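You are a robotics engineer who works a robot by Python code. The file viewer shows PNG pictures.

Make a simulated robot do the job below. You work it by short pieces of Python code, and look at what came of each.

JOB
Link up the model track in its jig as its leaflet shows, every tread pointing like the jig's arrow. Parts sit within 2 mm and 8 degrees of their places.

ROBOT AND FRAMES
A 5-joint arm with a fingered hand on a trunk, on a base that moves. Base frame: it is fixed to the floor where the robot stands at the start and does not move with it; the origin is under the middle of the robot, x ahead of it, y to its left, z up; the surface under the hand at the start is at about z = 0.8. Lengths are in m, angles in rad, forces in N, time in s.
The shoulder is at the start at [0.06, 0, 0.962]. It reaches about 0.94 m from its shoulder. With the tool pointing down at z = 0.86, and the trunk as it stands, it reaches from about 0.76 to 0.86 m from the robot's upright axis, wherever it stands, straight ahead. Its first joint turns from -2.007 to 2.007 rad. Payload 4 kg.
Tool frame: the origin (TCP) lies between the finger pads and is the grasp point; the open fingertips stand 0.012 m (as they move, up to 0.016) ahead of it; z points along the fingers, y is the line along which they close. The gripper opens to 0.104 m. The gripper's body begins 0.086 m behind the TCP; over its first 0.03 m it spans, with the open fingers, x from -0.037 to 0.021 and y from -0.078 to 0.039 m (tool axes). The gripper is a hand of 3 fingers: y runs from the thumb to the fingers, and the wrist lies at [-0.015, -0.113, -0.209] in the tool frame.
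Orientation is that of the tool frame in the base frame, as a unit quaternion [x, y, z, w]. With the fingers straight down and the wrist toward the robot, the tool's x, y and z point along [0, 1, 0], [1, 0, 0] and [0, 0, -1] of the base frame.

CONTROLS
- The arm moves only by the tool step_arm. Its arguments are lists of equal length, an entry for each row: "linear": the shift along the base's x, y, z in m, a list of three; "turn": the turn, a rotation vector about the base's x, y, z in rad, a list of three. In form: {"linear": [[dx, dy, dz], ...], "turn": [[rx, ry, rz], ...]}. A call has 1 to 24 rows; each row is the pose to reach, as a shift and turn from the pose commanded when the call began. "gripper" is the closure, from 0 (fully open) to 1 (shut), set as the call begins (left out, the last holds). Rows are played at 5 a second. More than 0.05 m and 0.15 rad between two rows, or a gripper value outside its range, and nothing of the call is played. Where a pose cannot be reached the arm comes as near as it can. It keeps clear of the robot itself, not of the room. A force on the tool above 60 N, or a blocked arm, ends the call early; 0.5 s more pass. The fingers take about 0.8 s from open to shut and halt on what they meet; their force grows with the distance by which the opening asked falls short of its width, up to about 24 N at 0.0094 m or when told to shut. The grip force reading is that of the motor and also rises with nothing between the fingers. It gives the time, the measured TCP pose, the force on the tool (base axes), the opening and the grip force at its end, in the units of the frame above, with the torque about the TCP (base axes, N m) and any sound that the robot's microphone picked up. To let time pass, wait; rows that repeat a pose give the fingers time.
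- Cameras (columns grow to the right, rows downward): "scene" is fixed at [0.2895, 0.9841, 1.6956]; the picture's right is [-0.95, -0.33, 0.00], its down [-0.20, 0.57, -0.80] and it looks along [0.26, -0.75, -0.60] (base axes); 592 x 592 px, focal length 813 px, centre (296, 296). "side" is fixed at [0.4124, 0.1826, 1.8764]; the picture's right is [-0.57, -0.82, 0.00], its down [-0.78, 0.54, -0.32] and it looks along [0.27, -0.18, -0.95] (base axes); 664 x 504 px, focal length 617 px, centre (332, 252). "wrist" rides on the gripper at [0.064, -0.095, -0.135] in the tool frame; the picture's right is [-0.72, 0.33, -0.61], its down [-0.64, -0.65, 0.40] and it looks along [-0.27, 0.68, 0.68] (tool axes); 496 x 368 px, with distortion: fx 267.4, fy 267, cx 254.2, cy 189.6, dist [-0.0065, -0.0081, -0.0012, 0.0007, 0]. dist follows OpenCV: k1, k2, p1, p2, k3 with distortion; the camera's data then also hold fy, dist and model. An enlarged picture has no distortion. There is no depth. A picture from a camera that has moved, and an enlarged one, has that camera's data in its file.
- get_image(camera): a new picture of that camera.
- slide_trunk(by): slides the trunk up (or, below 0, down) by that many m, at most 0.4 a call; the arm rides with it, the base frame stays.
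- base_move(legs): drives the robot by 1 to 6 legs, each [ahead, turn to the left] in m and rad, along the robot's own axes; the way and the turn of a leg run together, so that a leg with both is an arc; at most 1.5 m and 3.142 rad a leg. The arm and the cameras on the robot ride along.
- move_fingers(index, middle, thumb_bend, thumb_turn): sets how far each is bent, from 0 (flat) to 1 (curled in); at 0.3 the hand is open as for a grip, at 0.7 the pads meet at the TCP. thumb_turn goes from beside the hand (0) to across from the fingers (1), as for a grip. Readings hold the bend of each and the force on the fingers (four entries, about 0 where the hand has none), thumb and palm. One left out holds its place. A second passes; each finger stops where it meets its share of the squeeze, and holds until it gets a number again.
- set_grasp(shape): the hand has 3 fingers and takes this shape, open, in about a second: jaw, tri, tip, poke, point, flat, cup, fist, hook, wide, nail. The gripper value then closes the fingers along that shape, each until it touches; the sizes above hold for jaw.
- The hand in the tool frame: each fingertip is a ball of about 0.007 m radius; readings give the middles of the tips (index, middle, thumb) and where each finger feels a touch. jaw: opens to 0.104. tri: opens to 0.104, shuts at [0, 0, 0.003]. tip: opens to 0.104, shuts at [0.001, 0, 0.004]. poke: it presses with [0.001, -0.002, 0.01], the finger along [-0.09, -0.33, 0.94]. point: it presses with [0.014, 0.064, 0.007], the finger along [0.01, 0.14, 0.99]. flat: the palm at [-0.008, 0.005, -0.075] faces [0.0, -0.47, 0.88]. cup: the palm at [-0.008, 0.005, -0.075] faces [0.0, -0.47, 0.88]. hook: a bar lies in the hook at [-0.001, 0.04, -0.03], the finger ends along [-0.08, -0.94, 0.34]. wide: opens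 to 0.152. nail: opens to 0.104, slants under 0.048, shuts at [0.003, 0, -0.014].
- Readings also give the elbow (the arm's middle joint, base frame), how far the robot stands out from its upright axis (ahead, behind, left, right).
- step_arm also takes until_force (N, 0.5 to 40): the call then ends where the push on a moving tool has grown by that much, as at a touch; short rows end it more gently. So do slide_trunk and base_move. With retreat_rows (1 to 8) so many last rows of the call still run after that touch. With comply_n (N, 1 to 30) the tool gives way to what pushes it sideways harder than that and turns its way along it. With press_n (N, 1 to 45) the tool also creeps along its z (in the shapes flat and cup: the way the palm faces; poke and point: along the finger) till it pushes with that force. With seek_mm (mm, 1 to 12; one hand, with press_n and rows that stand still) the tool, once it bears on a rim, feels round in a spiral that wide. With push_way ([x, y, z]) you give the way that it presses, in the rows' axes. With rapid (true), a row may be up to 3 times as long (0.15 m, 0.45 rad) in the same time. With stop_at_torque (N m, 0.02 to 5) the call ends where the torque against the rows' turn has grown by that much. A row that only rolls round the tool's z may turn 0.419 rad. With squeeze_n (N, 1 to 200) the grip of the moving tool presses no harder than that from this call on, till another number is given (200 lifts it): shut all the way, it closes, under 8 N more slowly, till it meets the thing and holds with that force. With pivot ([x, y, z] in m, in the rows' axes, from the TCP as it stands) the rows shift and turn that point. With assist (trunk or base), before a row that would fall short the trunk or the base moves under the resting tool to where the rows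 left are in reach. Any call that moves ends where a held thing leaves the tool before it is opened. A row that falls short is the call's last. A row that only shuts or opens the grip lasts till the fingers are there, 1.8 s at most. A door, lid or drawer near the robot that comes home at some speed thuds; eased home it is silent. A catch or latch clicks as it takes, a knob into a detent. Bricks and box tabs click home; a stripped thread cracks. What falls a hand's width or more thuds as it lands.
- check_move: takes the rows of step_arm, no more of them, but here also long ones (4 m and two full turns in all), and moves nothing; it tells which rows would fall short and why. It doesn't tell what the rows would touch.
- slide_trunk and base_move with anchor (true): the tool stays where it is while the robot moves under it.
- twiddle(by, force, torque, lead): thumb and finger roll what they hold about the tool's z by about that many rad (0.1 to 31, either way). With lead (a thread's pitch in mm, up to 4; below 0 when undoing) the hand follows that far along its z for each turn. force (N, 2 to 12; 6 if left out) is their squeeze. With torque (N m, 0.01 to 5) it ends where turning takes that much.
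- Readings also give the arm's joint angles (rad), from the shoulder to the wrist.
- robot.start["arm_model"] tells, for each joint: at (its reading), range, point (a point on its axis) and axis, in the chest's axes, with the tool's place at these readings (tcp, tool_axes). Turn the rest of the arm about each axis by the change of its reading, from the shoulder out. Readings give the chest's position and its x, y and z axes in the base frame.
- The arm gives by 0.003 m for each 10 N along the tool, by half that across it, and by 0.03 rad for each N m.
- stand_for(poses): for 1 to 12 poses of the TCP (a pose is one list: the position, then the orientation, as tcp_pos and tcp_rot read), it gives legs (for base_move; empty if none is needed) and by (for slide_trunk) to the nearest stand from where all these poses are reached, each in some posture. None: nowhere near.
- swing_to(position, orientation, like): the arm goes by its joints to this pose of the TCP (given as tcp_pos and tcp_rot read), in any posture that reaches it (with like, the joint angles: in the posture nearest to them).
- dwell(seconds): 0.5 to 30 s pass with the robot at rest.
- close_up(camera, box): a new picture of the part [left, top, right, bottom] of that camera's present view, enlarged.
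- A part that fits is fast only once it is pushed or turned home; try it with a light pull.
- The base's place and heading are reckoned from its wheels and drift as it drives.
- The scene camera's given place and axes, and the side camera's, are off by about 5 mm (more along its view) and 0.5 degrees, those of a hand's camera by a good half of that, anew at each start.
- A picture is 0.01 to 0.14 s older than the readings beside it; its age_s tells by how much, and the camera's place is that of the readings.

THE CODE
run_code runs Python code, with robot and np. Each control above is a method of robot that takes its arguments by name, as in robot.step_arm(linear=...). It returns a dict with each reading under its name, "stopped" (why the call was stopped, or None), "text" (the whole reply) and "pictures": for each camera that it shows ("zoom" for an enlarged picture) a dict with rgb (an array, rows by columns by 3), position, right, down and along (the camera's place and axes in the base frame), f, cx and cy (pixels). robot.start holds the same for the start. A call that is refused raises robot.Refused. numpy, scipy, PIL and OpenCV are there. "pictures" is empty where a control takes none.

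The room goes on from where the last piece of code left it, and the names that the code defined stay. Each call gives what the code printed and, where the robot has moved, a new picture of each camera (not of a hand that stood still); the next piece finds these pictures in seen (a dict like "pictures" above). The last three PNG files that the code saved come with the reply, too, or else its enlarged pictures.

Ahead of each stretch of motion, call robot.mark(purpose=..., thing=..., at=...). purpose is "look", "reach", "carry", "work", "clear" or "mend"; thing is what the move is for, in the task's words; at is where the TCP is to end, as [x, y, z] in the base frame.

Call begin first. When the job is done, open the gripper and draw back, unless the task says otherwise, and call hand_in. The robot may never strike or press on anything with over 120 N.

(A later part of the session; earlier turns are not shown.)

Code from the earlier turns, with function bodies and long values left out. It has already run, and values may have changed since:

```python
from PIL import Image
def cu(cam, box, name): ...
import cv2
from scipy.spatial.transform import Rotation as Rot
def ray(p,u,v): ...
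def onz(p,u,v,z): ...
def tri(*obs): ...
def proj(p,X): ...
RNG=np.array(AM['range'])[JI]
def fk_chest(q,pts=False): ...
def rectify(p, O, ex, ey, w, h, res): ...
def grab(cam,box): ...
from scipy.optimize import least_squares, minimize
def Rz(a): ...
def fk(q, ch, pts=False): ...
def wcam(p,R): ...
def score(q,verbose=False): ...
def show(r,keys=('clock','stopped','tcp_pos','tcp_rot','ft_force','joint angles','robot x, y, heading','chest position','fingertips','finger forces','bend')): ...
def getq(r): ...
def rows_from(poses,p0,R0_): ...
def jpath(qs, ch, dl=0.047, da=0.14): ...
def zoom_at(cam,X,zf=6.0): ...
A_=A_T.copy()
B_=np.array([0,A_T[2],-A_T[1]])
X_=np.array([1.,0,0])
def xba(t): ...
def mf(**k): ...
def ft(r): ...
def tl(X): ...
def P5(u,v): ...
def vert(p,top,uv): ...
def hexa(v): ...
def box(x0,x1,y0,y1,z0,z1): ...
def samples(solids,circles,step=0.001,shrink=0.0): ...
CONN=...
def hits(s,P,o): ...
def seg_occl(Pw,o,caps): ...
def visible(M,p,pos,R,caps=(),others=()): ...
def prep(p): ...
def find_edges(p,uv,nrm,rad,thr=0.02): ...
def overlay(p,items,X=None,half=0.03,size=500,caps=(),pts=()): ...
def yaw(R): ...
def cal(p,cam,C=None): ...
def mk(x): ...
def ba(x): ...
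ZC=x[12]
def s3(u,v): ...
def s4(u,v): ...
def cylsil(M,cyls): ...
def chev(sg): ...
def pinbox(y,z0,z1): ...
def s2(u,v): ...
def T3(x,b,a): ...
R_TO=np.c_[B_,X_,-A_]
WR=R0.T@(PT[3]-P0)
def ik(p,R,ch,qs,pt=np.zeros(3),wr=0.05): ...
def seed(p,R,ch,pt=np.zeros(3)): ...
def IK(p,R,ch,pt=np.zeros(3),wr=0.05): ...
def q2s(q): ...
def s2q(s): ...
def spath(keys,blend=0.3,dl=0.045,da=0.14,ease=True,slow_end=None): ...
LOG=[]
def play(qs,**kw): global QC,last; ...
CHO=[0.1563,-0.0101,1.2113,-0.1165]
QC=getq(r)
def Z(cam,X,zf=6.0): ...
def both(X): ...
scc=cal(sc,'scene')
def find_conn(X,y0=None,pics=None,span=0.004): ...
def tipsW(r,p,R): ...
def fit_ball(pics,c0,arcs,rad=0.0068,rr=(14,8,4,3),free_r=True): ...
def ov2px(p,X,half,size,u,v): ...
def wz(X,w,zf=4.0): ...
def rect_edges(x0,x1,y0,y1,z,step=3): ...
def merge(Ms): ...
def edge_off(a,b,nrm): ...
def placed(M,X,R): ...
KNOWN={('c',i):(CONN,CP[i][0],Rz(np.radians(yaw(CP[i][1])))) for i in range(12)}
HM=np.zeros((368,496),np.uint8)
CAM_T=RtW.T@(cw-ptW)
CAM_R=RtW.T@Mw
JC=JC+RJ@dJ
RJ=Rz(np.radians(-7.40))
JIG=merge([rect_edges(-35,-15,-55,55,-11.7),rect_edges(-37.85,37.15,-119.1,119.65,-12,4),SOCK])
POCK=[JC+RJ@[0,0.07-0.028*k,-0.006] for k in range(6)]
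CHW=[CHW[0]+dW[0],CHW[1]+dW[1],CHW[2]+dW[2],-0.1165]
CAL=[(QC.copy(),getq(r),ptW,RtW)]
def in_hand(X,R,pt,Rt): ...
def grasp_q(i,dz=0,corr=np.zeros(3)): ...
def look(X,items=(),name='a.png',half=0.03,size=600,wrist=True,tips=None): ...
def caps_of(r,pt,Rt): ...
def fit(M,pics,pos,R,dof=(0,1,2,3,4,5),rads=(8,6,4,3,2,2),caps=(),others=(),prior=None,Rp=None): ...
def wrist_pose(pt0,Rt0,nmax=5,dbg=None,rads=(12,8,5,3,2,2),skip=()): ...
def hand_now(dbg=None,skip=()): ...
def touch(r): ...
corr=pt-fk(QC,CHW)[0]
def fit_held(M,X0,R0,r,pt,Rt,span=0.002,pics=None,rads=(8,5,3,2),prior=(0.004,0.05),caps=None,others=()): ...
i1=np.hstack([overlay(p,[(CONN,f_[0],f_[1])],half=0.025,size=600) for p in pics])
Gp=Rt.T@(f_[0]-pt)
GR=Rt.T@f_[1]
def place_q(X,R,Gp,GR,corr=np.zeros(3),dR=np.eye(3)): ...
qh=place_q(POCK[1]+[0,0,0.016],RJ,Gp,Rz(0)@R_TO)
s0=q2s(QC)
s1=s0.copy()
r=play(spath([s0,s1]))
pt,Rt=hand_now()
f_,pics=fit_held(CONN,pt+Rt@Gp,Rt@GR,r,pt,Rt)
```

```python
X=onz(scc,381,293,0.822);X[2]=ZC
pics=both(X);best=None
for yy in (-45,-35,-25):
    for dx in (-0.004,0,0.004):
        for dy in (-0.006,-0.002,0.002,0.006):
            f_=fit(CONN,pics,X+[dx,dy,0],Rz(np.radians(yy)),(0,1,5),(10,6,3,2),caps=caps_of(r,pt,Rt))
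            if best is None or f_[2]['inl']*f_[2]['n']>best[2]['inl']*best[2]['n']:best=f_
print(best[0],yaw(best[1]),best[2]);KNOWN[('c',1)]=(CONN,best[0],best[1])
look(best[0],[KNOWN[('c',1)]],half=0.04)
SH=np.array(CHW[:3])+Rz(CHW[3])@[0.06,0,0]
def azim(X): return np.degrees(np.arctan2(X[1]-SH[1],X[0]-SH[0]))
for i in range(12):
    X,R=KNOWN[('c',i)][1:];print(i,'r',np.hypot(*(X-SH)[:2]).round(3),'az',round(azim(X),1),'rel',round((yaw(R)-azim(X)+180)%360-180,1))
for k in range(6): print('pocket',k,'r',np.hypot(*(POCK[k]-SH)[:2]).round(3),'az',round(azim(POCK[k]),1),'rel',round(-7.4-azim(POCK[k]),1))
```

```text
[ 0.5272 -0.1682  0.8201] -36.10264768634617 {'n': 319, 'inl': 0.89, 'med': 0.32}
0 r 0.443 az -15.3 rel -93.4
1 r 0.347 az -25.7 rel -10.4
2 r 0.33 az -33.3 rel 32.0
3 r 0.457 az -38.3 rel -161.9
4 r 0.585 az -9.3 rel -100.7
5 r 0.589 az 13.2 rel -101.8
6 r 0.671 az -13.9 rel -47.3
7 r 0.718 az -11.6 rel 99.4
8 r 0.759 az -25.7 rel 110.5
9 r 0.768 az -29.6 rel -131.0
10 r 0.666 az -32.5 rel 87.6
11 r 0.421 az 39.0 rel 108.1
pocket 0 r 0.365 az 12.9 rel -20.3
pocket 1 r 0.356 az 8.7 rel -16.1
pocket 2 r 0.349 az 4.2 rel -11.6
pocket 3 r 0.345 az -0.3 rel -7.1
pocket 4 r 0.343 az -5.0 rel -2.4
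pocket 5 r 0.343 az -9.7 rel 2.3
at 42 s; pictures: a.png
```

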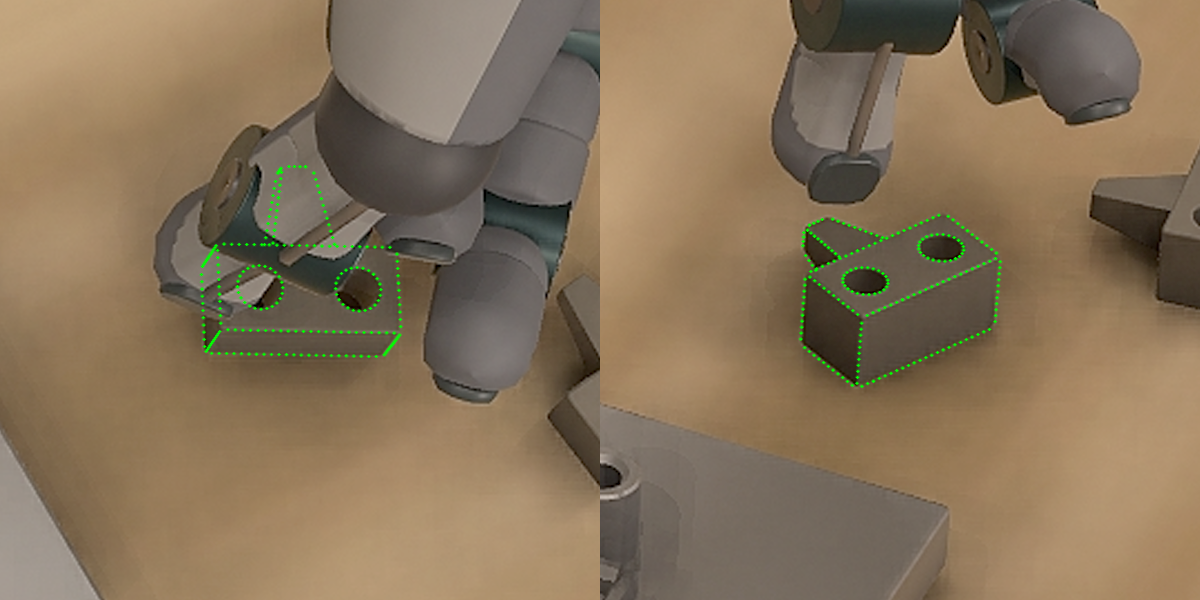

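```python
R_TS=np.array([[0,1,0],[1,0,0],[0,0,-1.]])   # part axes in the tool frame for the jaw grip (columns)
def Rx(a): return Rot.from_rotvec([a,0,0]).as_matrix()
def Ry(a): return Rot.from_rotvec([0,a,0]).as_matrix()
def jaw_R(Rp,th,be=0.): return Rp@Rx(th)@Ry(be)@R_TS.T
def plane_err(p,R,pt_):
    w=p-R@pt_+R@WR;d=(w-SH)[:2];d/=np.linalg.norm(d);a=R@A_;return d[0]*a[1]-d[1]*a[0]
from scipy.optimize import brentq
def theta_for(X,Rp,pt_,be=0.): return brentq(lambda th:plane_err(X,jaw_R(Rp,th,be),pt_),-0.9,0.9)
G_J=np.array([-0.0025,0,0.0067])
for k in range(6): print(k,np.degrees(theta_for(POCK[k],RJ,G_J)).round(1),end='; ')
X,Rp=KNOWN[('c',1)][1:];print('pick',np.degrees(theta_for(X,Rp,G_J)))
th=theta_for(POCK[2],RJ,G_J)
def pick_pose(X,Rp,th,pt_,be=0.):
    # keep the tilt that the place needs; the small heading mismatch is left to the closing fingers
    y0=np.radians(yaw(Rp));dy=brentq(lambda d:plane_err(X,jaw_R(Rz(y0+d),th,be),pt_),-0.7,0.7)
    return jaw_R(Rz(y0+dy),th,be),np.degrees(dy)
Rg,dy=pick_pose(X,Rp,th,G_J);print('mismatch',dy)
qh=IK(X+[0,0,0.016],Rg,CHW,G_J);print(qh)
qa=IK(X+[0,0,0.045],Rg,CHW,G_J)[0]
robot.mark(purpose='mend',thing='connector',at=(X-Rg@G_J).tolist())
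s0=q2s(QC);s1=s0.copy();s1[2]+=0.02
r=play(spath([s0,s1,q2s(qa),q2s(qh[0])]),gripper=0.73,squeeze_n=10);ft(r);print(r['shape'],r['grip_width'])
```

```text
0 12.7; 1 9.5; 2 6.4; 3 3.3; 4 0.2; 5 -2.9; pick 5.558909879583252
mismatch -1.255663962824187
(array([ 0.387 ,  0.2311,  2.5616, -0.1275,  0.1722]), np.float64(0.0019234776364683312), np.float64(0.17828091179518155))
t 44.0 rows 8 meas-cmd mm [ 0.3 -1.3 -2.1] mrad [-0. -3. -1.] dq [  0.  10.   0. -14.  -1.] F [-0.4, -0.6, 0.0] fing [0.1, 0.0, 0.1, 0.0, 0.1, 0.0]
bend [0.59, 0.59, 0.59, 1.0] forces [0.1, 0.0, 0.1, 0.0, 0.1, 0.0] None 44.0
[[  5.9  20.9   4.4   5.9  14.   16.1]
 [-11.1  20.6   3.5 -11.1  14.3  15.2]
 [  0.5 -21.2   3.6   0.5 -19.1  -9.9]]
jaw 0.0282
at 44 s; pictures: scene, wrist, side
```

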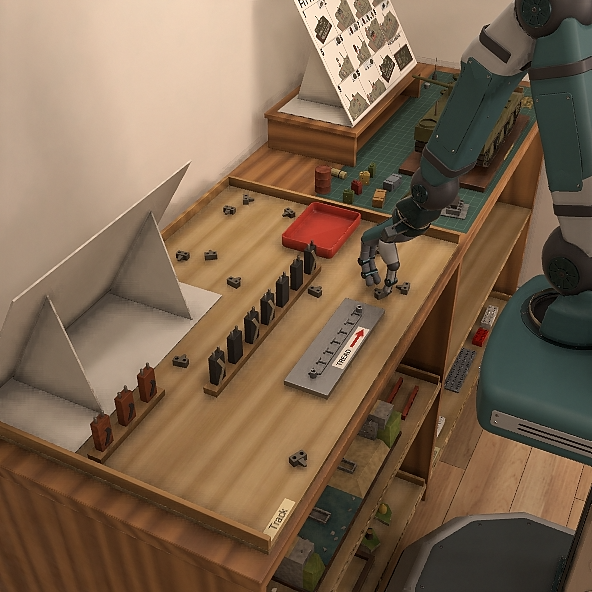

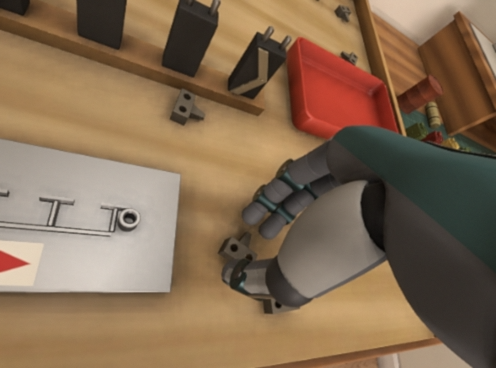

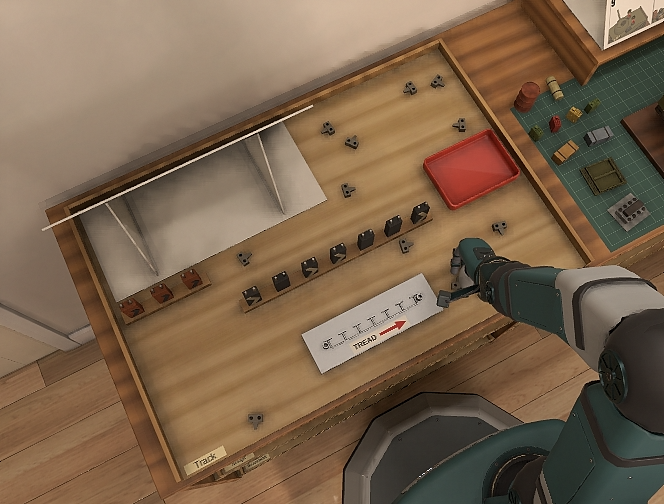

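```python
r=robot.slide_trunk(by=0.18,anchor=True);last=r;show(r)
CHO[2]+=0.18;CHW[2]+=0.18;SH=np.array(CHW[:3])+Rz(CHW[3])@[0.06,0,0]
print(np.array(r['chest position'])-CHO[:3])
QC=IK(np.array(r['tcp_pos']),Rot.from_quat(r['tcp_rot']).as_matrix(),CHO)[0];print(QC,getq(r))
qh=IK(X+[0,0,0.014],Rg,CHW,G_J);print(qh)
r=play(spath([q2s(QC),q2s(qh[0])]))
HM_KEY=HM.copy()
HM[:]=0;cv2.fillPoly(HM,[np.array([(236,212),(262,176),(335,120),(496,140),(496,368),(460,368),(385,270),(300,312),(262,305),(216,280),(222,258),(262,250)])],1)
pt,Rt=hand_now('b.png',skip=[('c',1)])
def in_jaw(X,R,pt,Rt,th=0):
    print('part in jaw',(Rt.T@(X-pt)*1000).round(2),'yaw,pitch,roll',Rot.from_matrix((Rt@R_TS@Rx(-th)).T@R).as_euler('ZYX',degrees=True).round(1))
in_jaw(X,Rp,pt,Rt,th)
pics=look(X+[0,0,0.012],[KNOWN[('c',1)]],tips=tipsW(r,pt,Rt),size=700,half=0.04)
```

```text
{'clock': 46.7, 'stopped': None, 'tcp_pos': [0.5326, -0.168, 0.8358], 'tcp_rot': [0.892, 0.442, -0.002, -0.095], 'ft_force': [-0.9, -0.1, 1.7], 'joint angles': [0.389, 0.293, 0.0, 2.56, 0.0, -0.19, 0.171], 'robot x, y, heading': [0.1562, -0.0093, -0.113], 'chest position': [0.156, -0.0102, 1.0747], 'fingertips': [[0.0059, 0.0209, 0.0044], [-0.0111, 0.0206, 0.0035], [0.0005, -0.0212, 0.0036]], 'finger forces': [0.0, 0.0, 0.1, 0.0, 0.0, 0.1], 'bend': [0.59, 0.59, 0.59, 1.0]}
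[-0.0003 -0.0001 -0.1666]
[ 0.3878  0.9268  2.3861 -0.6508  0.1728] [ 0.389  0.293  2.56  -0.19   0.171]
(array([ 0.3884,  1.0076,  2.46  , -0.9801,  0.1845]), np.float64(3.3279704298623116e-08), np.float64(8.224113946946755e-06))
t 46.9 rows 2 meas-cmd mm [ 3.2 -1.9 -1.1] mrad [ 80. 155.  11.] dq [   1. -715.  100.  790.  -14.] F [0.2, -0.3, 0.8] fing [0.0, 0.0, 0.1, 0.1, 0.0, 0.0]
hand - model mm [ 3.85 -1.01 -6.19] mrad [49.2  1.8  9.3] {'n': 461, 'inl': 0.65, 'med': 0.56, 'used': [('j', -0.05), ('l', 6), ('j', -0.1), ('l', 4), ('c', 0)]}
part in jaw [-5.42 -3.25 14.2 ] yaw,pitch,roll [ 0.8 -1.8 -2.2]
at 47 s; pictures: scene, wrist, side, b.png, a.png
```

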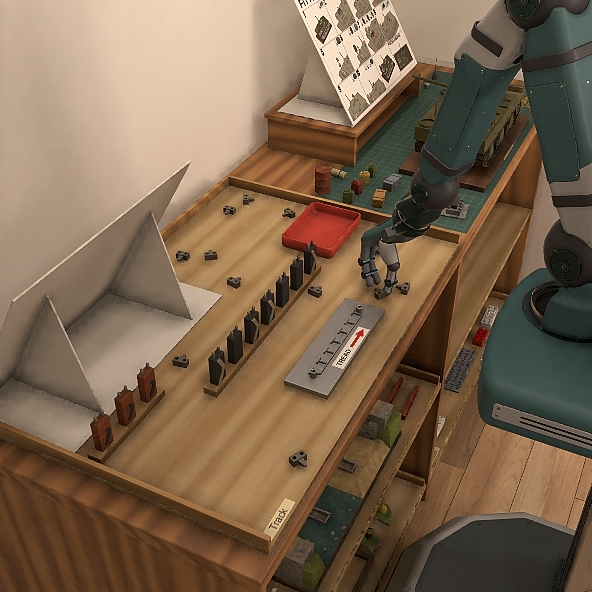

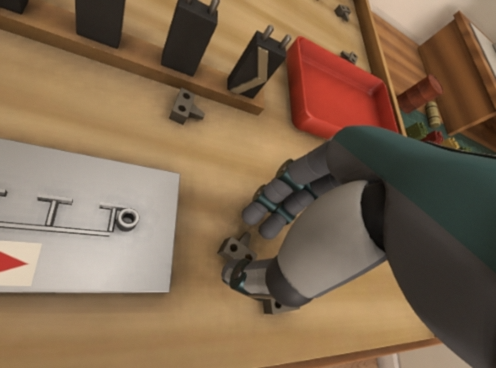

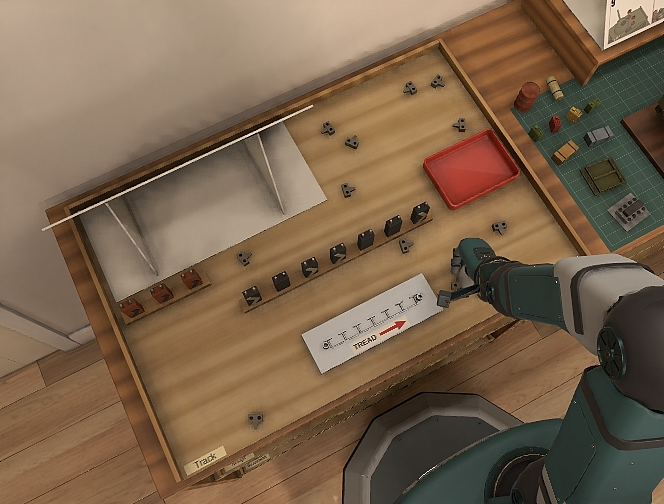

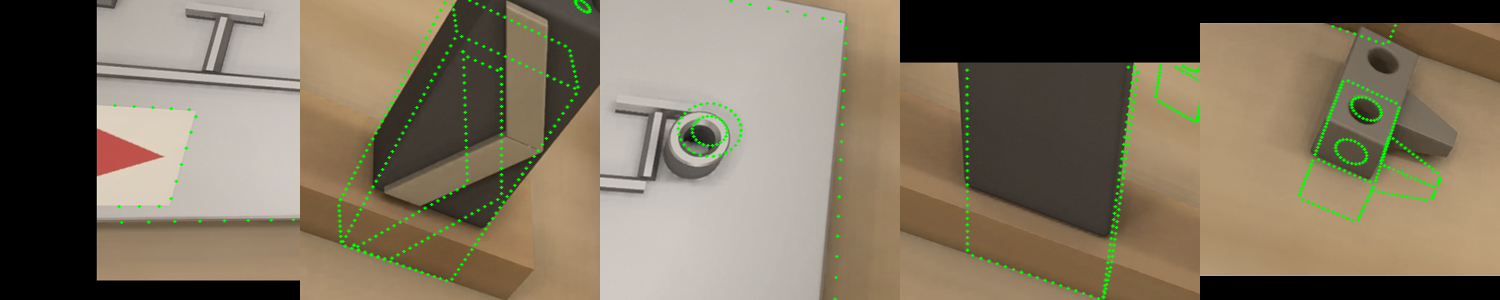

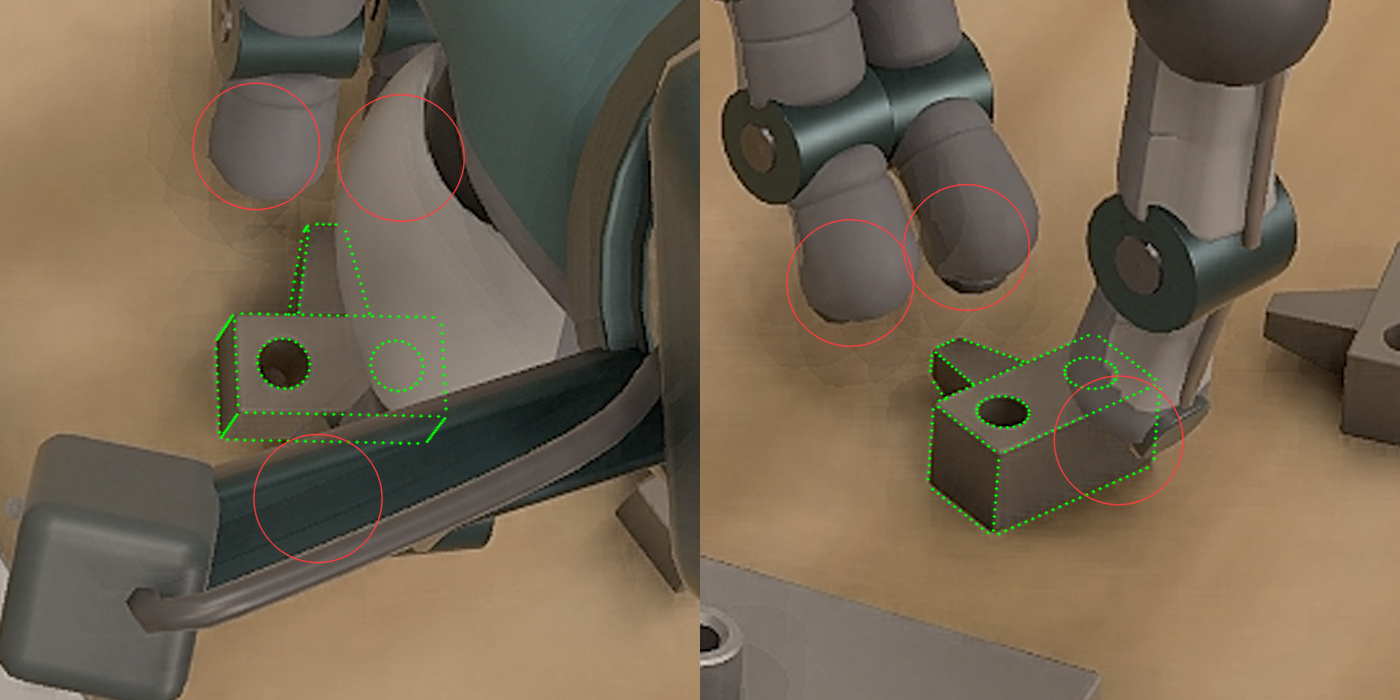

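```python
print(r['text']);CAL.pop()
```

```text
clock: 46.9
tcp_pos: [0.5327, -0.168, 0.8358]
tcp_rot: [0.892, 0.442, -0.002, -0.095]
ft_force: [0.2, -0.3, 0.8]
moment: [0.0, -0.01, -0.01]
grip_width: 0.0282
grasp_force: 0.1
shape: jaw
bend: [0.59, 0.59, 0.59, 1.0]
finger forces: [0.0, 0.0, 0.1, 0.1, 0.0, 0.0]
fingertips: [[0.0059, 0.0209, 0.0044], [-0.0111, 0.0206, 0.0035], [0.0005, -0.0212, 0.0036]]
joint angles: [0.389, 0.293, 0.0, 2.56, 0.0, -0.19, 0.171]
elbow: [0.3319, -0.0803, 1.3885]
out of reach, approached as far as the arm can: row 1 (row 1: joint 3 at its end (1 is at the shoulder); short by 0.002 m and 0.087 rad)
joints allow a turn about the tool's z of: [0.0, 0.0]
trunk travel left (down, up): [-0.587, 0.403]
robot x, y, heading: [0.1562, -0.0093, -0.113]
stands out: [0.445, 0.286, 0.326, 0.326]
chest position: [0.156, -0.0102, 1.0747]
chest axes: [[0.9931, -0.117, 0.0], [0.117, 0.9931, 0.0], [0.0, 0.0, 1.0]]
at 47 s; pictures: none, as the robot has not moved
```

```python
def play(qs,**kw):
    global QC,last
    for i0 in range(0,len(qs),24):
        part=qs[i0:i0+24]
        for q in part: assert (q>RNG[:,0]).all() and (q<RNG[:,1]).all(),('limit',q)
        p0,Rr=fk(QC,CHO);lin,turn=rows_from([fk(q,CHO) for q in part],p0,Rr)
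        last=robot.step_arm(linear=lin,turn=turn,**kw);LOG.append((part[-1].copy(),list(CHO),last))
        if last['stopped'] or 'out of reach' in last['text']:
            print('STOPPED',last['stopped'],[l for l in last['text'].split('\n') if 'out of reach' in l]);QC=IK(np.array(last['tcp_pos']),Rot.from_quat(last['tcp_rot']).as_matrix(),CHO)[0];break
        QC=part[-1].copy()
    p,R=fk(QC,CHO);Rm=Rot.from_quat(last['tcp_rot']).as_matrix()
    print('t',last['clock'],'rows',len(qs),'meas-cmd mm',((np.array(last['tcp_pos'])-p)*1000).round(1),'mrad',(Rot.from_matrix(Rm@R.T).as_rotvec()*1000).round(0),'F',last['ft_force'],'fing',last['finger forces'])
    return last
def IKs(p,R,pt_,tol=0.0005):
    q,e,er=IK(p,R,CHW,pt_);assert e<tol and er<0.01,('unreachable',q,e,er);return q
r=robot.slide_trunk(by=0.1666);last=r;show(r)
print(np.array(r['chest position'])-CHO[:3])
QC=IK(np.array(r['tcp_pos']),Rot.from_quat(r['tcp_rot']).as_matrix(),CHO)[0];print(QC,getq(r))
qa=IKs(X+[0,0,0.03],Rg,G_J);print(qa)
s0=q2s(QC);s2_=q2s(qa);s1=s0+(s2_-s0)*0.75;s1[1]=s0[1]+0.004;s1[3]=s0[3]
qs=spath([s0,s1,s2_]);print([q[2].round(3) for q in qs])
```

```text
{'clock': 49.5, 'stopped': None, 'tcp_pos': [0.5328, -0.169, 1.0029], 'tcp_rot': [0.892, 0.442, -0.002, -0.093], 'ft_force': [0.3, -0.4, 1.2], 'joint angles': [0.389, 0.295, 0.0, 2.56, 0.0, -0.195, 0.171], 'robot x, y, heading': [0.1562, -0.0093, -0.113], 'chest position': [0.1562, -0.0091, 1.2409], 'fingertips': [[0.0059, 0.0209, 0.0044], [-0.0111, 0.0206, 0.0035], [0.0005, -0.0212, 0.0036]], 'finger forces': [0.0, 0.0, 0.1, 0.0, 0.0, 0.0], 'bend': [0.59, 0.59, 0.59, 1.0]}
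[-0.0001  0.001  -0.0004]
[ 0.3898  0.2916  2.5613 -0.1941  0.1701] [ 0.389  0.295  2.56  -0.195  0.171]
[ 0.3884  0.9481  2.4924 -0.953   0.1845]
[np.float64(2.556), np.float64(2.537), np.float64(2.497), np.float64(2.462), np.float64(2.461), np.float64(2.482), np.float64(2.492)]
at 50 s; pictures: scene, wrist, side
```

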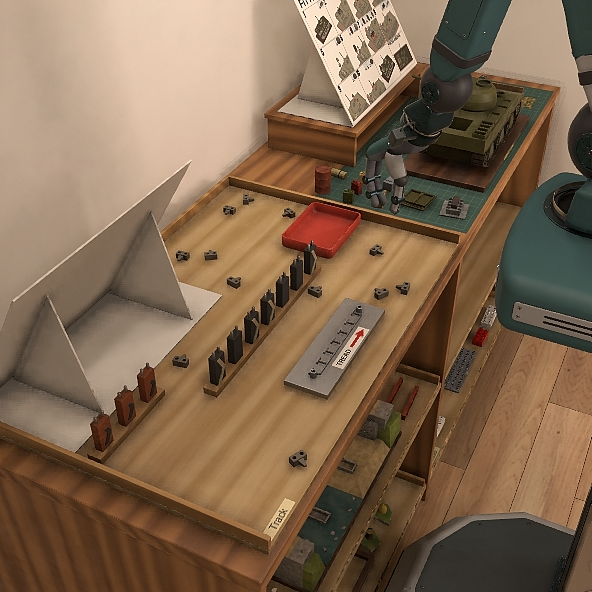

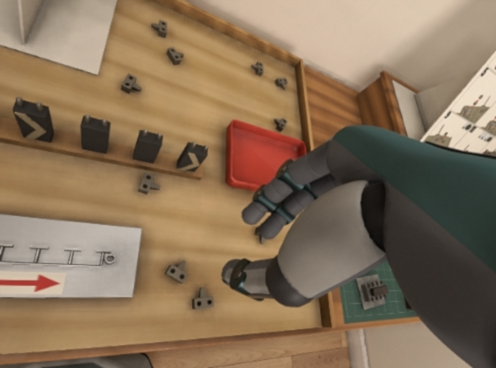

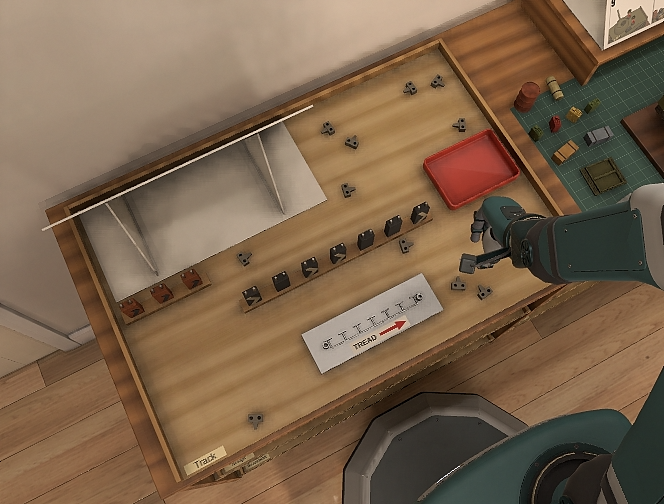

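```python
r=play(qs)
pt,Rt=hand_now('b.png',skip=[('c',1)])
in_jaw(X,Rp,pt,Rt,th)
pics=look(X+[0,0,0.02],[KNOWN[('c',1)]],tips=tipsW(r,pt,Rt),size=700,half=0.04)
```

```text
t 51.4 rows 7 meas-cmd mm [-0.4 -0.5 -2.5] mrad [2. 1. 1.] F [-0.5, 0.0, 0.3] fing [0.0, 0.0, 0.1, 0.0, 0.0, 0.0]
hand - model mm [ 2.41  0.21 -1.15] mrad [-1.3  4.3  0.9] {'n': 1079, 'inl': 0.9, 'med': 0.34, 'used': [('j', -0.05), ('l', 6), ('j', -0.1), ('l', 4), ('c', 0)]}
part in jaw [-7.21 -1.7  35.22] yaw,pitch,roll [ 1.2 -0.2  0.2]
at 51 s; pictures: scene, wrist, side, b.png, a.png
```

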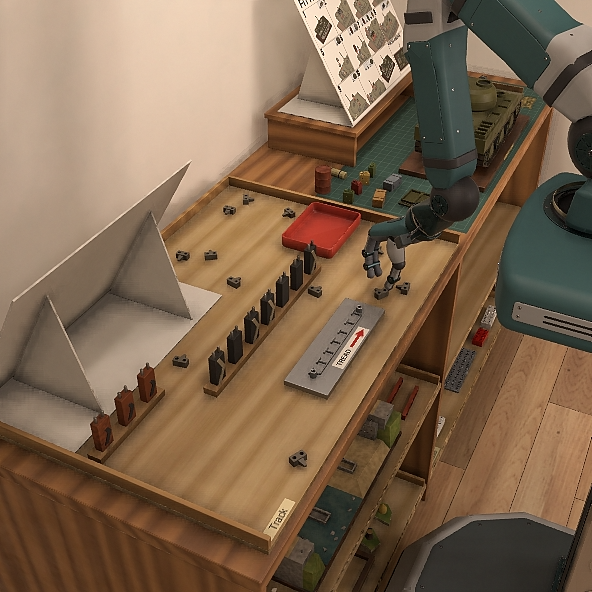

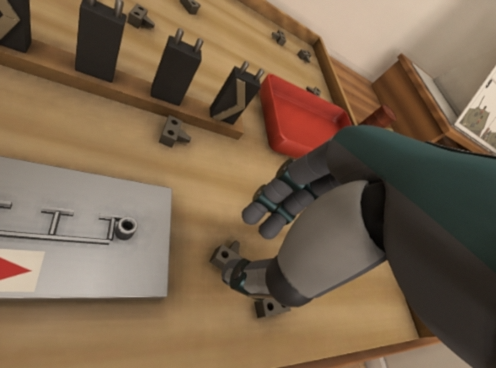

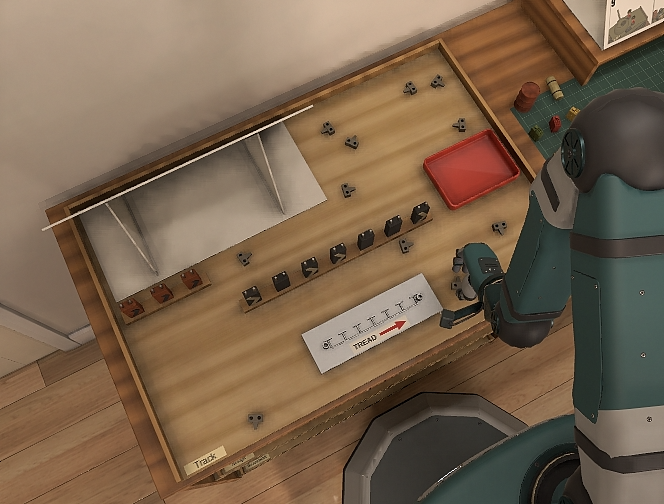

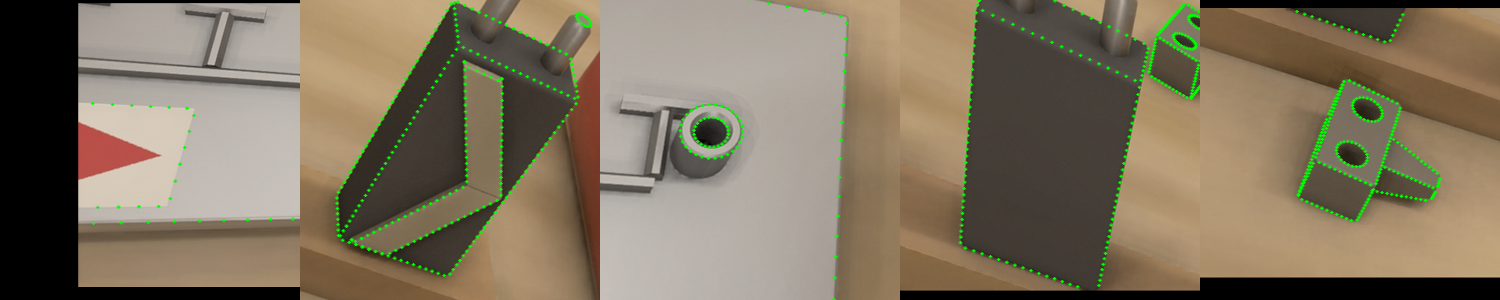

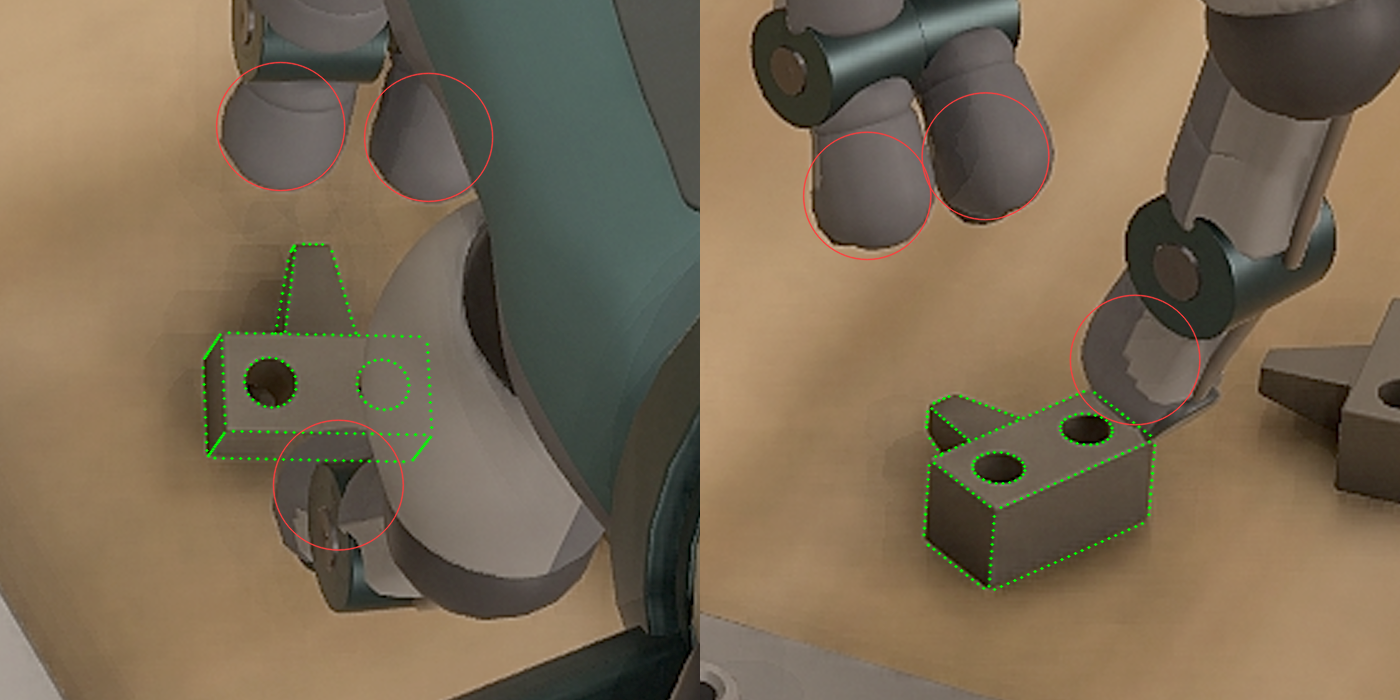

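```python
def corr_of(pt,Rt):
    p,R=fk(QC,CHW);return pt-p
corr=corr_of(pt,Rt)
qg=IKs(X-corr,Rg,G_J)
r=play(spath([q2s(QC),q2s(qg)]));touch(r)
pt,Rt=hand_now(skip=[('c',1)]);in_jaw(X,Rp,pt,Rt,th)
if max(r['finger forces'])<1.0:
    r=play([QC.copy()],gripper=1.0);ft(r);touch(r);print(r['grip_width'],r['grasp_force'])
def caps_of(r,pt,Rt):
    t=np.array(r['fingertips']);C=[]
    for k in (0,1): C+=[(t[k],t[k]+[0,0.006,-0.017],0.0082),(t[k]+[0,0.006,-0.017],np.array([t[k][0],0.033,-0.04]),0.009),(np.array([t[k][0],0.033,-0.04]),np.array([t[k][0],0.02,-0.08]),0.01)]
    C+=[(t[2],t[2]+[0,-0.012,-0.015],0.009),(t[2]+[0,-0.012,-0.015],np.array([0,-0.036,-0.042]),0.0105),(np.array([0,-0.036,-0.042]),np.array([0,-0.035,-0.095]),0.016),(np.array([-0.005,-0.03,-0.1]),np.array([-0.005,0.015,-0.085]),0.025),(np.array([-0.015,-0.06,-0.14]),WR,0.045)]
    return [(Rt@a+pt,Rt@b+pt,rad) for a,b,rad in C]
def wpic(X,pt,Rt,half=0.028):
    c0=pt+Rt@CAM_T;M0=Rt@CAM_R;g=dict(position=c0,right=M0[:,0],down=M0[:,1],along=M0[:,2],f=267.4,cx=254.2,cy=189.6)
    u,v=proj(g,X)[0];bw=int(np.clip(267*2*half/np.linalg.norm(X-c0)*1.35,84,260));bh=int(bw*368/496)
    l=int(np.clip(u-bw/2,0,496-bw));t=int(np.clip(v-bh/2,0,368-bh));p=grab('wrist',[l,t,l+bw,t+bh])
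    return dict(p,position=c0,right=M0[:,0],down=M0[:,1],along=M0[:,2])
pt,Rt=hand_now(skip=[('c',1)])
pics=both(X)+[wpic(X,pt,Rt)]
f_,pics=fit_held(CONN,X,Rp,r,pt,Rt,pics=pics);print(f_[2]);in_jaw(f_[0],f_[1],pt,Rt,th)
Image.fromarray(np.hstack([overlay(p,[(CONN,f_[0],f_[1])],half=0.025,size=520,caps=caps_of(r,pt,Rt)) for p in pics])).save('a.png')
```

```text
t 52.5 rows 3 meas-cmd mm [ 0.8 -0.7  0.1] mrad [2. 4. 2.] F [-0.9, 0.6, 0.7] fing [0.0, 0.1, 0.0, 0.0, 0.0, 0.0]
hand - model mm [1.47 0.6  0.13] mrad [-0.   5.5  0.8] {'n': 926, 'inl': 0.89, 'med': 0.36, 'used': [('j', -0.05), ('l', 6), ('j', -0.1), ('c', 0), ('l', 5)]}
part in jaw [-2.37  1.02  8.  ] yaw,pitch,roll [ 1.3 -0.2  0.3]
t 53.6 rows 1 meas-cmd mm [ 1.  -0.8  0.4] mrad [2. 4. 2.] F [0.4, 0.0, 1.3] fing [1.9, 0.7, 0.0, 0.1, 2.0, 0.1]
bend [0.68, 0.69, 0.63, 1.0] forces [1.9, 0.7, 0.0, 0.1, 2.0, 0.1] None 53.6
[[  7.2   5.3   4.8   7.2   1.3   7. ]
 [-11.4   6.2   3.7 -11.4   2.7   6.7]
 [  0.4 -18.1   2.8   0.4 -16.1  -8.7]]
touch [[0.0038, 0.0016, 0.0052], [-0.0064, 0.0063, 0.006], [0.0006, -0.0113, 0.0039]]
0.0057 5.6
hand - model mm [1.61 0.56 0.56] mrad [-0.3  5.9  0.6] {'n': 948, 'inl': 0.88, 'med': 0.35, 'used': [('j', -0.05), ('l', 6), ('j', -0.1), ('c', 0), ('l', 5)]}
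{'n': 173, 'inl': 0.71, 'med': 0.39}
part in jaw [-2.08 -2.09  7.03] yaw,pitch,roll [ -0.3   4.  -12. ]
at 54 s; pictures: scene, wrist, side, a.png
```

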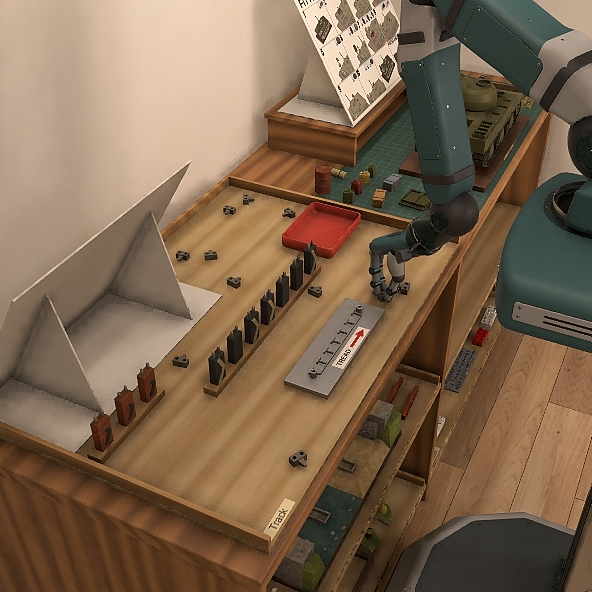

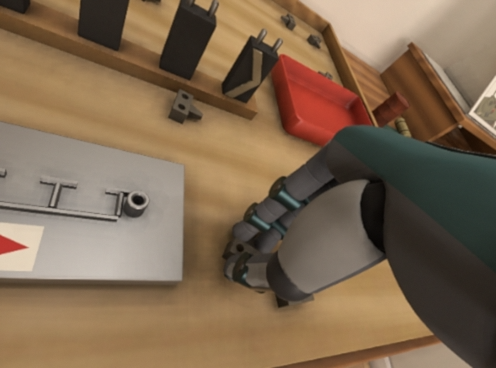

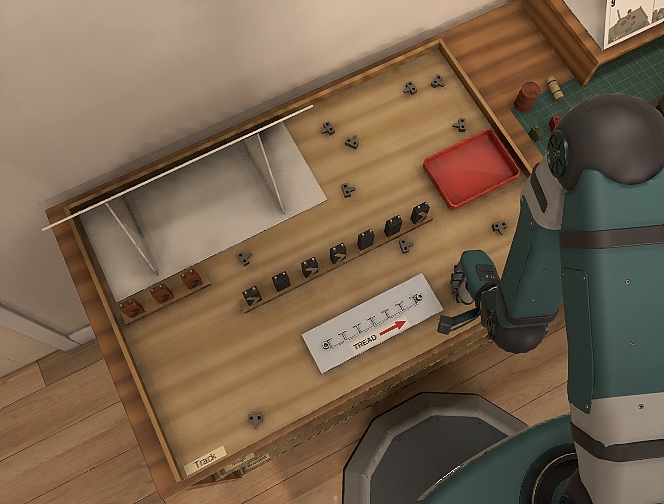

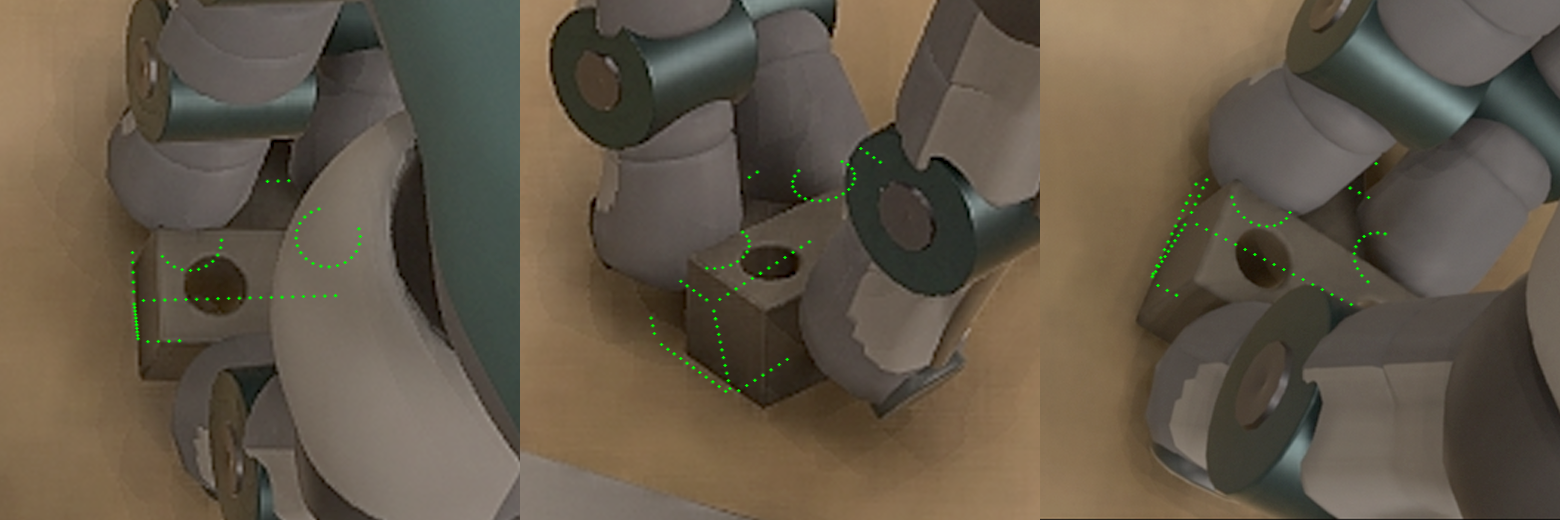

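```python
r=robot.dwell(seconds=0.5);last=r;ft(r);touch(r);print(r['grip_width'],r['grasp_force'],r['ft_force'])
def held_conn(r,pt,Rt,Gp=None,GR=None,name='a.png',span=0.002,others=()):
    t=np.array(r['fingertips'])
    if Gp is None: Gp=np.array([-0.0025,(t[2,1]+t[:2,1].mean())/2,0.007])
    X0=pt+Rt@Gp;pics=both(X0)+[wpic(X0,pt,Rt)]
    f_,pics=fit_held(CONN,X0,Rt@GR,r,pt,Rt,pics=pics,span=span,others=others);print(f_[2],'world ypr',Rot.from_matrix(f_[1]).as_euler('ZYX',degrees=True).round(1),'z',f_[0][2].round(4));in_jaw(f_[0],f_[1],pt,Rt,th)
    if name: Image.fromarray(np.hstack([overlay(p,[(CONN,f_[0],f_[1])],half=0.025,size=520,caps=caps_of(r,pt,Rt)) for p in pics])).save(name)
    return f_
pt,Rt=hand_now(skip=[('c',1)])
f_=held_conn(r,pt,Rt,GR=R_TS@Rx(-th))
```

```text
bend [0.69, 0.69, 0.64, 1.0] forces [7.1, 3.5, 0.0, 0.0, 10.0, 0.1] None 54.1
[[  6.8   5.9   4.8   6.8   1.8   7.4]
 [-10.8   8.2   4.2 -10.8   4.    8.3]
 [ -0.1 -16.4   3.1  -0.1 -15.   -7.4]]
touch [[0.0047, 0.0015, 0.0053], [-0.0085, 0.0036, 0.005], [-0.0004, -0.0112, 0.0033]]
0.0061 10.2 [-1.4, 0.4, 0.1]
hand - model mm [ 1.43  0.6  -0.01] mrad [-0.1  5.6  1. ] {'n': 922, 'inl': 0.89, 'med': 0.36, 'used': [('j', -0.05), ('l', 6), ('j', -0.1), ('c', 0), ('l', 5)]}
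{'n': 212, 'inl': 0.88, 'med': 0.34} world ypr [-33.2   3.   -0.1] z 0.8207
part in jaw [-3.43 -6.19  7.18] yaw,pitch,roll [4.2 2.8 0.1]
at 54 s; pictures: scene, wrist, side, a.png
```

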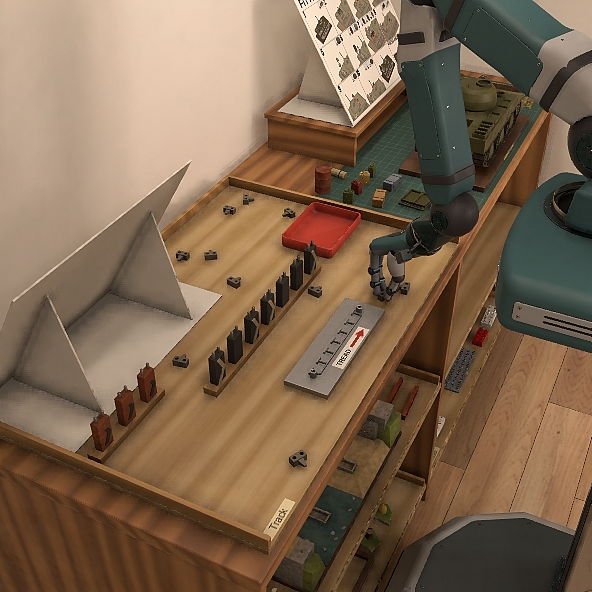

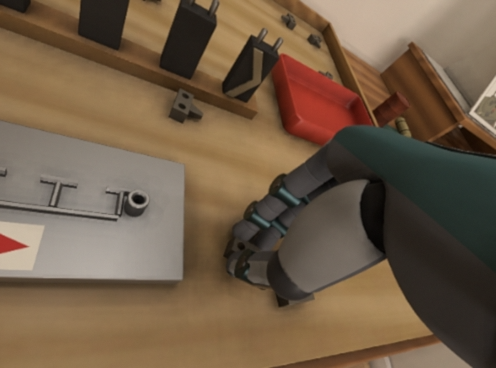

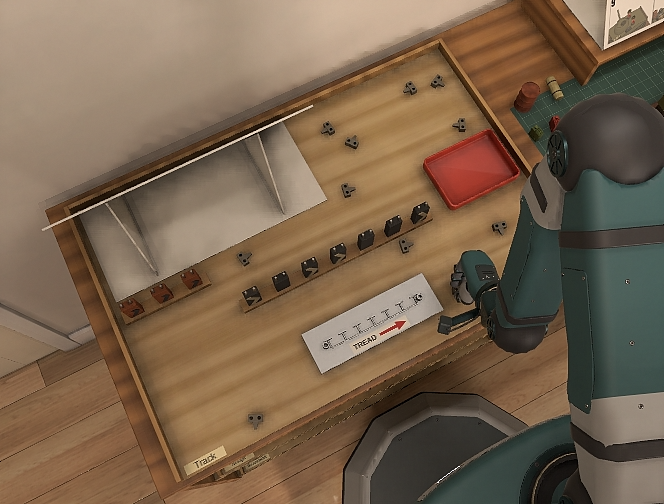

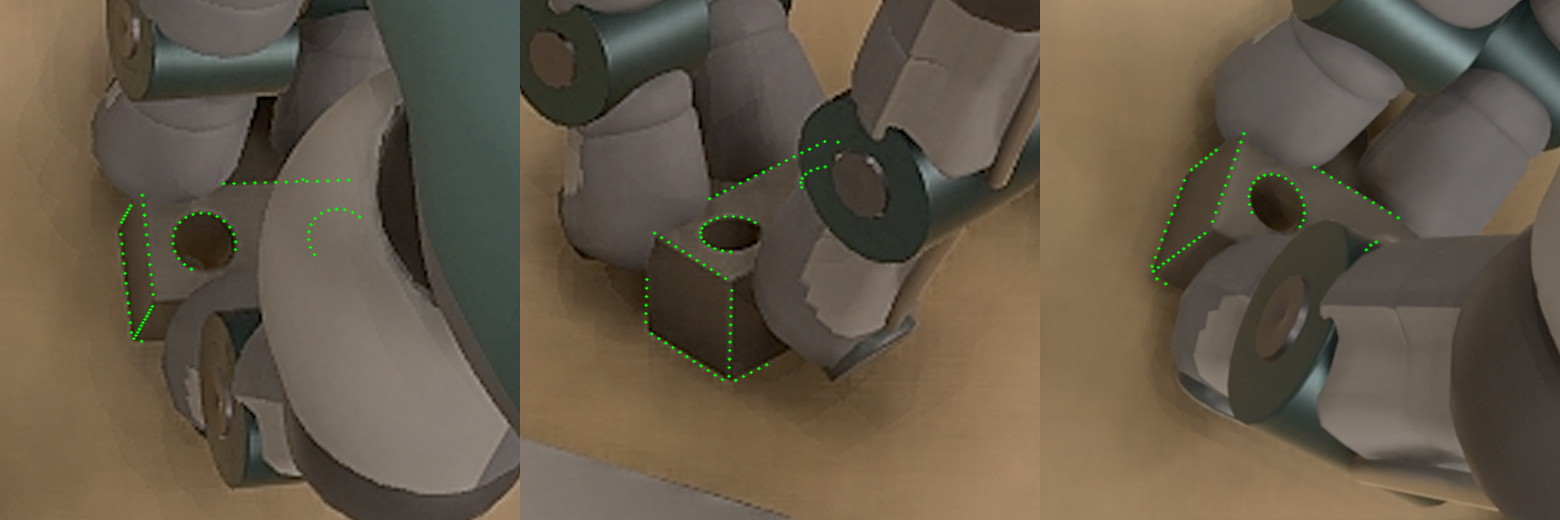

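```python
Gp=Rt.T@(f_[0]-pt);GR=Rt.T@f_[1]
def place_q(X,R,Gp,GR,corr=np.zeros(3),dR=np.eye(3)):
    q,e,er=IK(X-corr,dR.T@R@GR.T,CHW,Gp,wr=0.01);assert e<0.0003,(q,e,er);return q
corr=corr_of(pt,Rt);dR=Rt@fk(QC,CHW)[1].T
qh=place_q(POCK[2]+[0,0,0.011],RJ,Gp,GR,corr,dR);qa=place_q(POCK[2]+[0,0,0.026],RJ,Gp,GR,corr,dR);print(qh,qa)
robot.mark(purpose='carry',thing='connector',at=(POCK[2]-fk(qh,CHW)[1]@Gp).tolist())
s0=q2s(QC);s1=s0.copy();s1[2]+=0.038
r=play(spath([s0,s1,q2s(qa),q2s(qh)]));touch(r)
pt,Rt=hand_now()
f_=held_conn(r,pt,Rt,Gp,GR,span=0.001)
def in_jig(X,R,T): print('off target (jig axes) mm',((X-T)@RJ*1000).round(2),'ypr',Rot.from_matrix(RJ.T@R).as_euler('ZYX',degrees=True).round(1))
in_jig(f_[0],f_[1],POCK[2])
```

```text
[-0.1268  1.0015  2.4767 -1.0432  0.2343] [-0.1268  0.9451  2.5072 -1.0173  0.2343]
t 56.5 rows 9 meas-cmd mm [ 0.3 -1.2 -0.5] mrad [ 2. -1. -0.] F [0.4, 1.3, 0.0] fing [7.1, 3.5, 0.1, 0.0, 9.7, 0.1]
touch [[0.0055, 0.0022, 0.0042], [-0.0104, 0.0041, 0.0031], [-0.0001, -0.0112, 0.0038]]
hand - model mm [ 2.89  0.54 -0.62] mrad [-2.4 -1.  -0. ] {'n': 838, 'inl': 0.89, 'med': 0.26, 'used': [('j', 0.05), ('l', 0), ('j', -0.1), ('l', 3), ('j', 0.1)]}
{'n': 251, 'inl': 0.85, 'med': 0.33} world ypr [-6.4  0.8  3.5] z 0.842
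part in jaw [-3.44 -6.19  7.68] yaw,pitch,roll [3.5 3.7 1.5]
off target (jig axes) mm [1.49 0.16 9.89] ypr [1.  0.8 3.5]
at 56 s; pictures: scene, wrist, side, a.png
```

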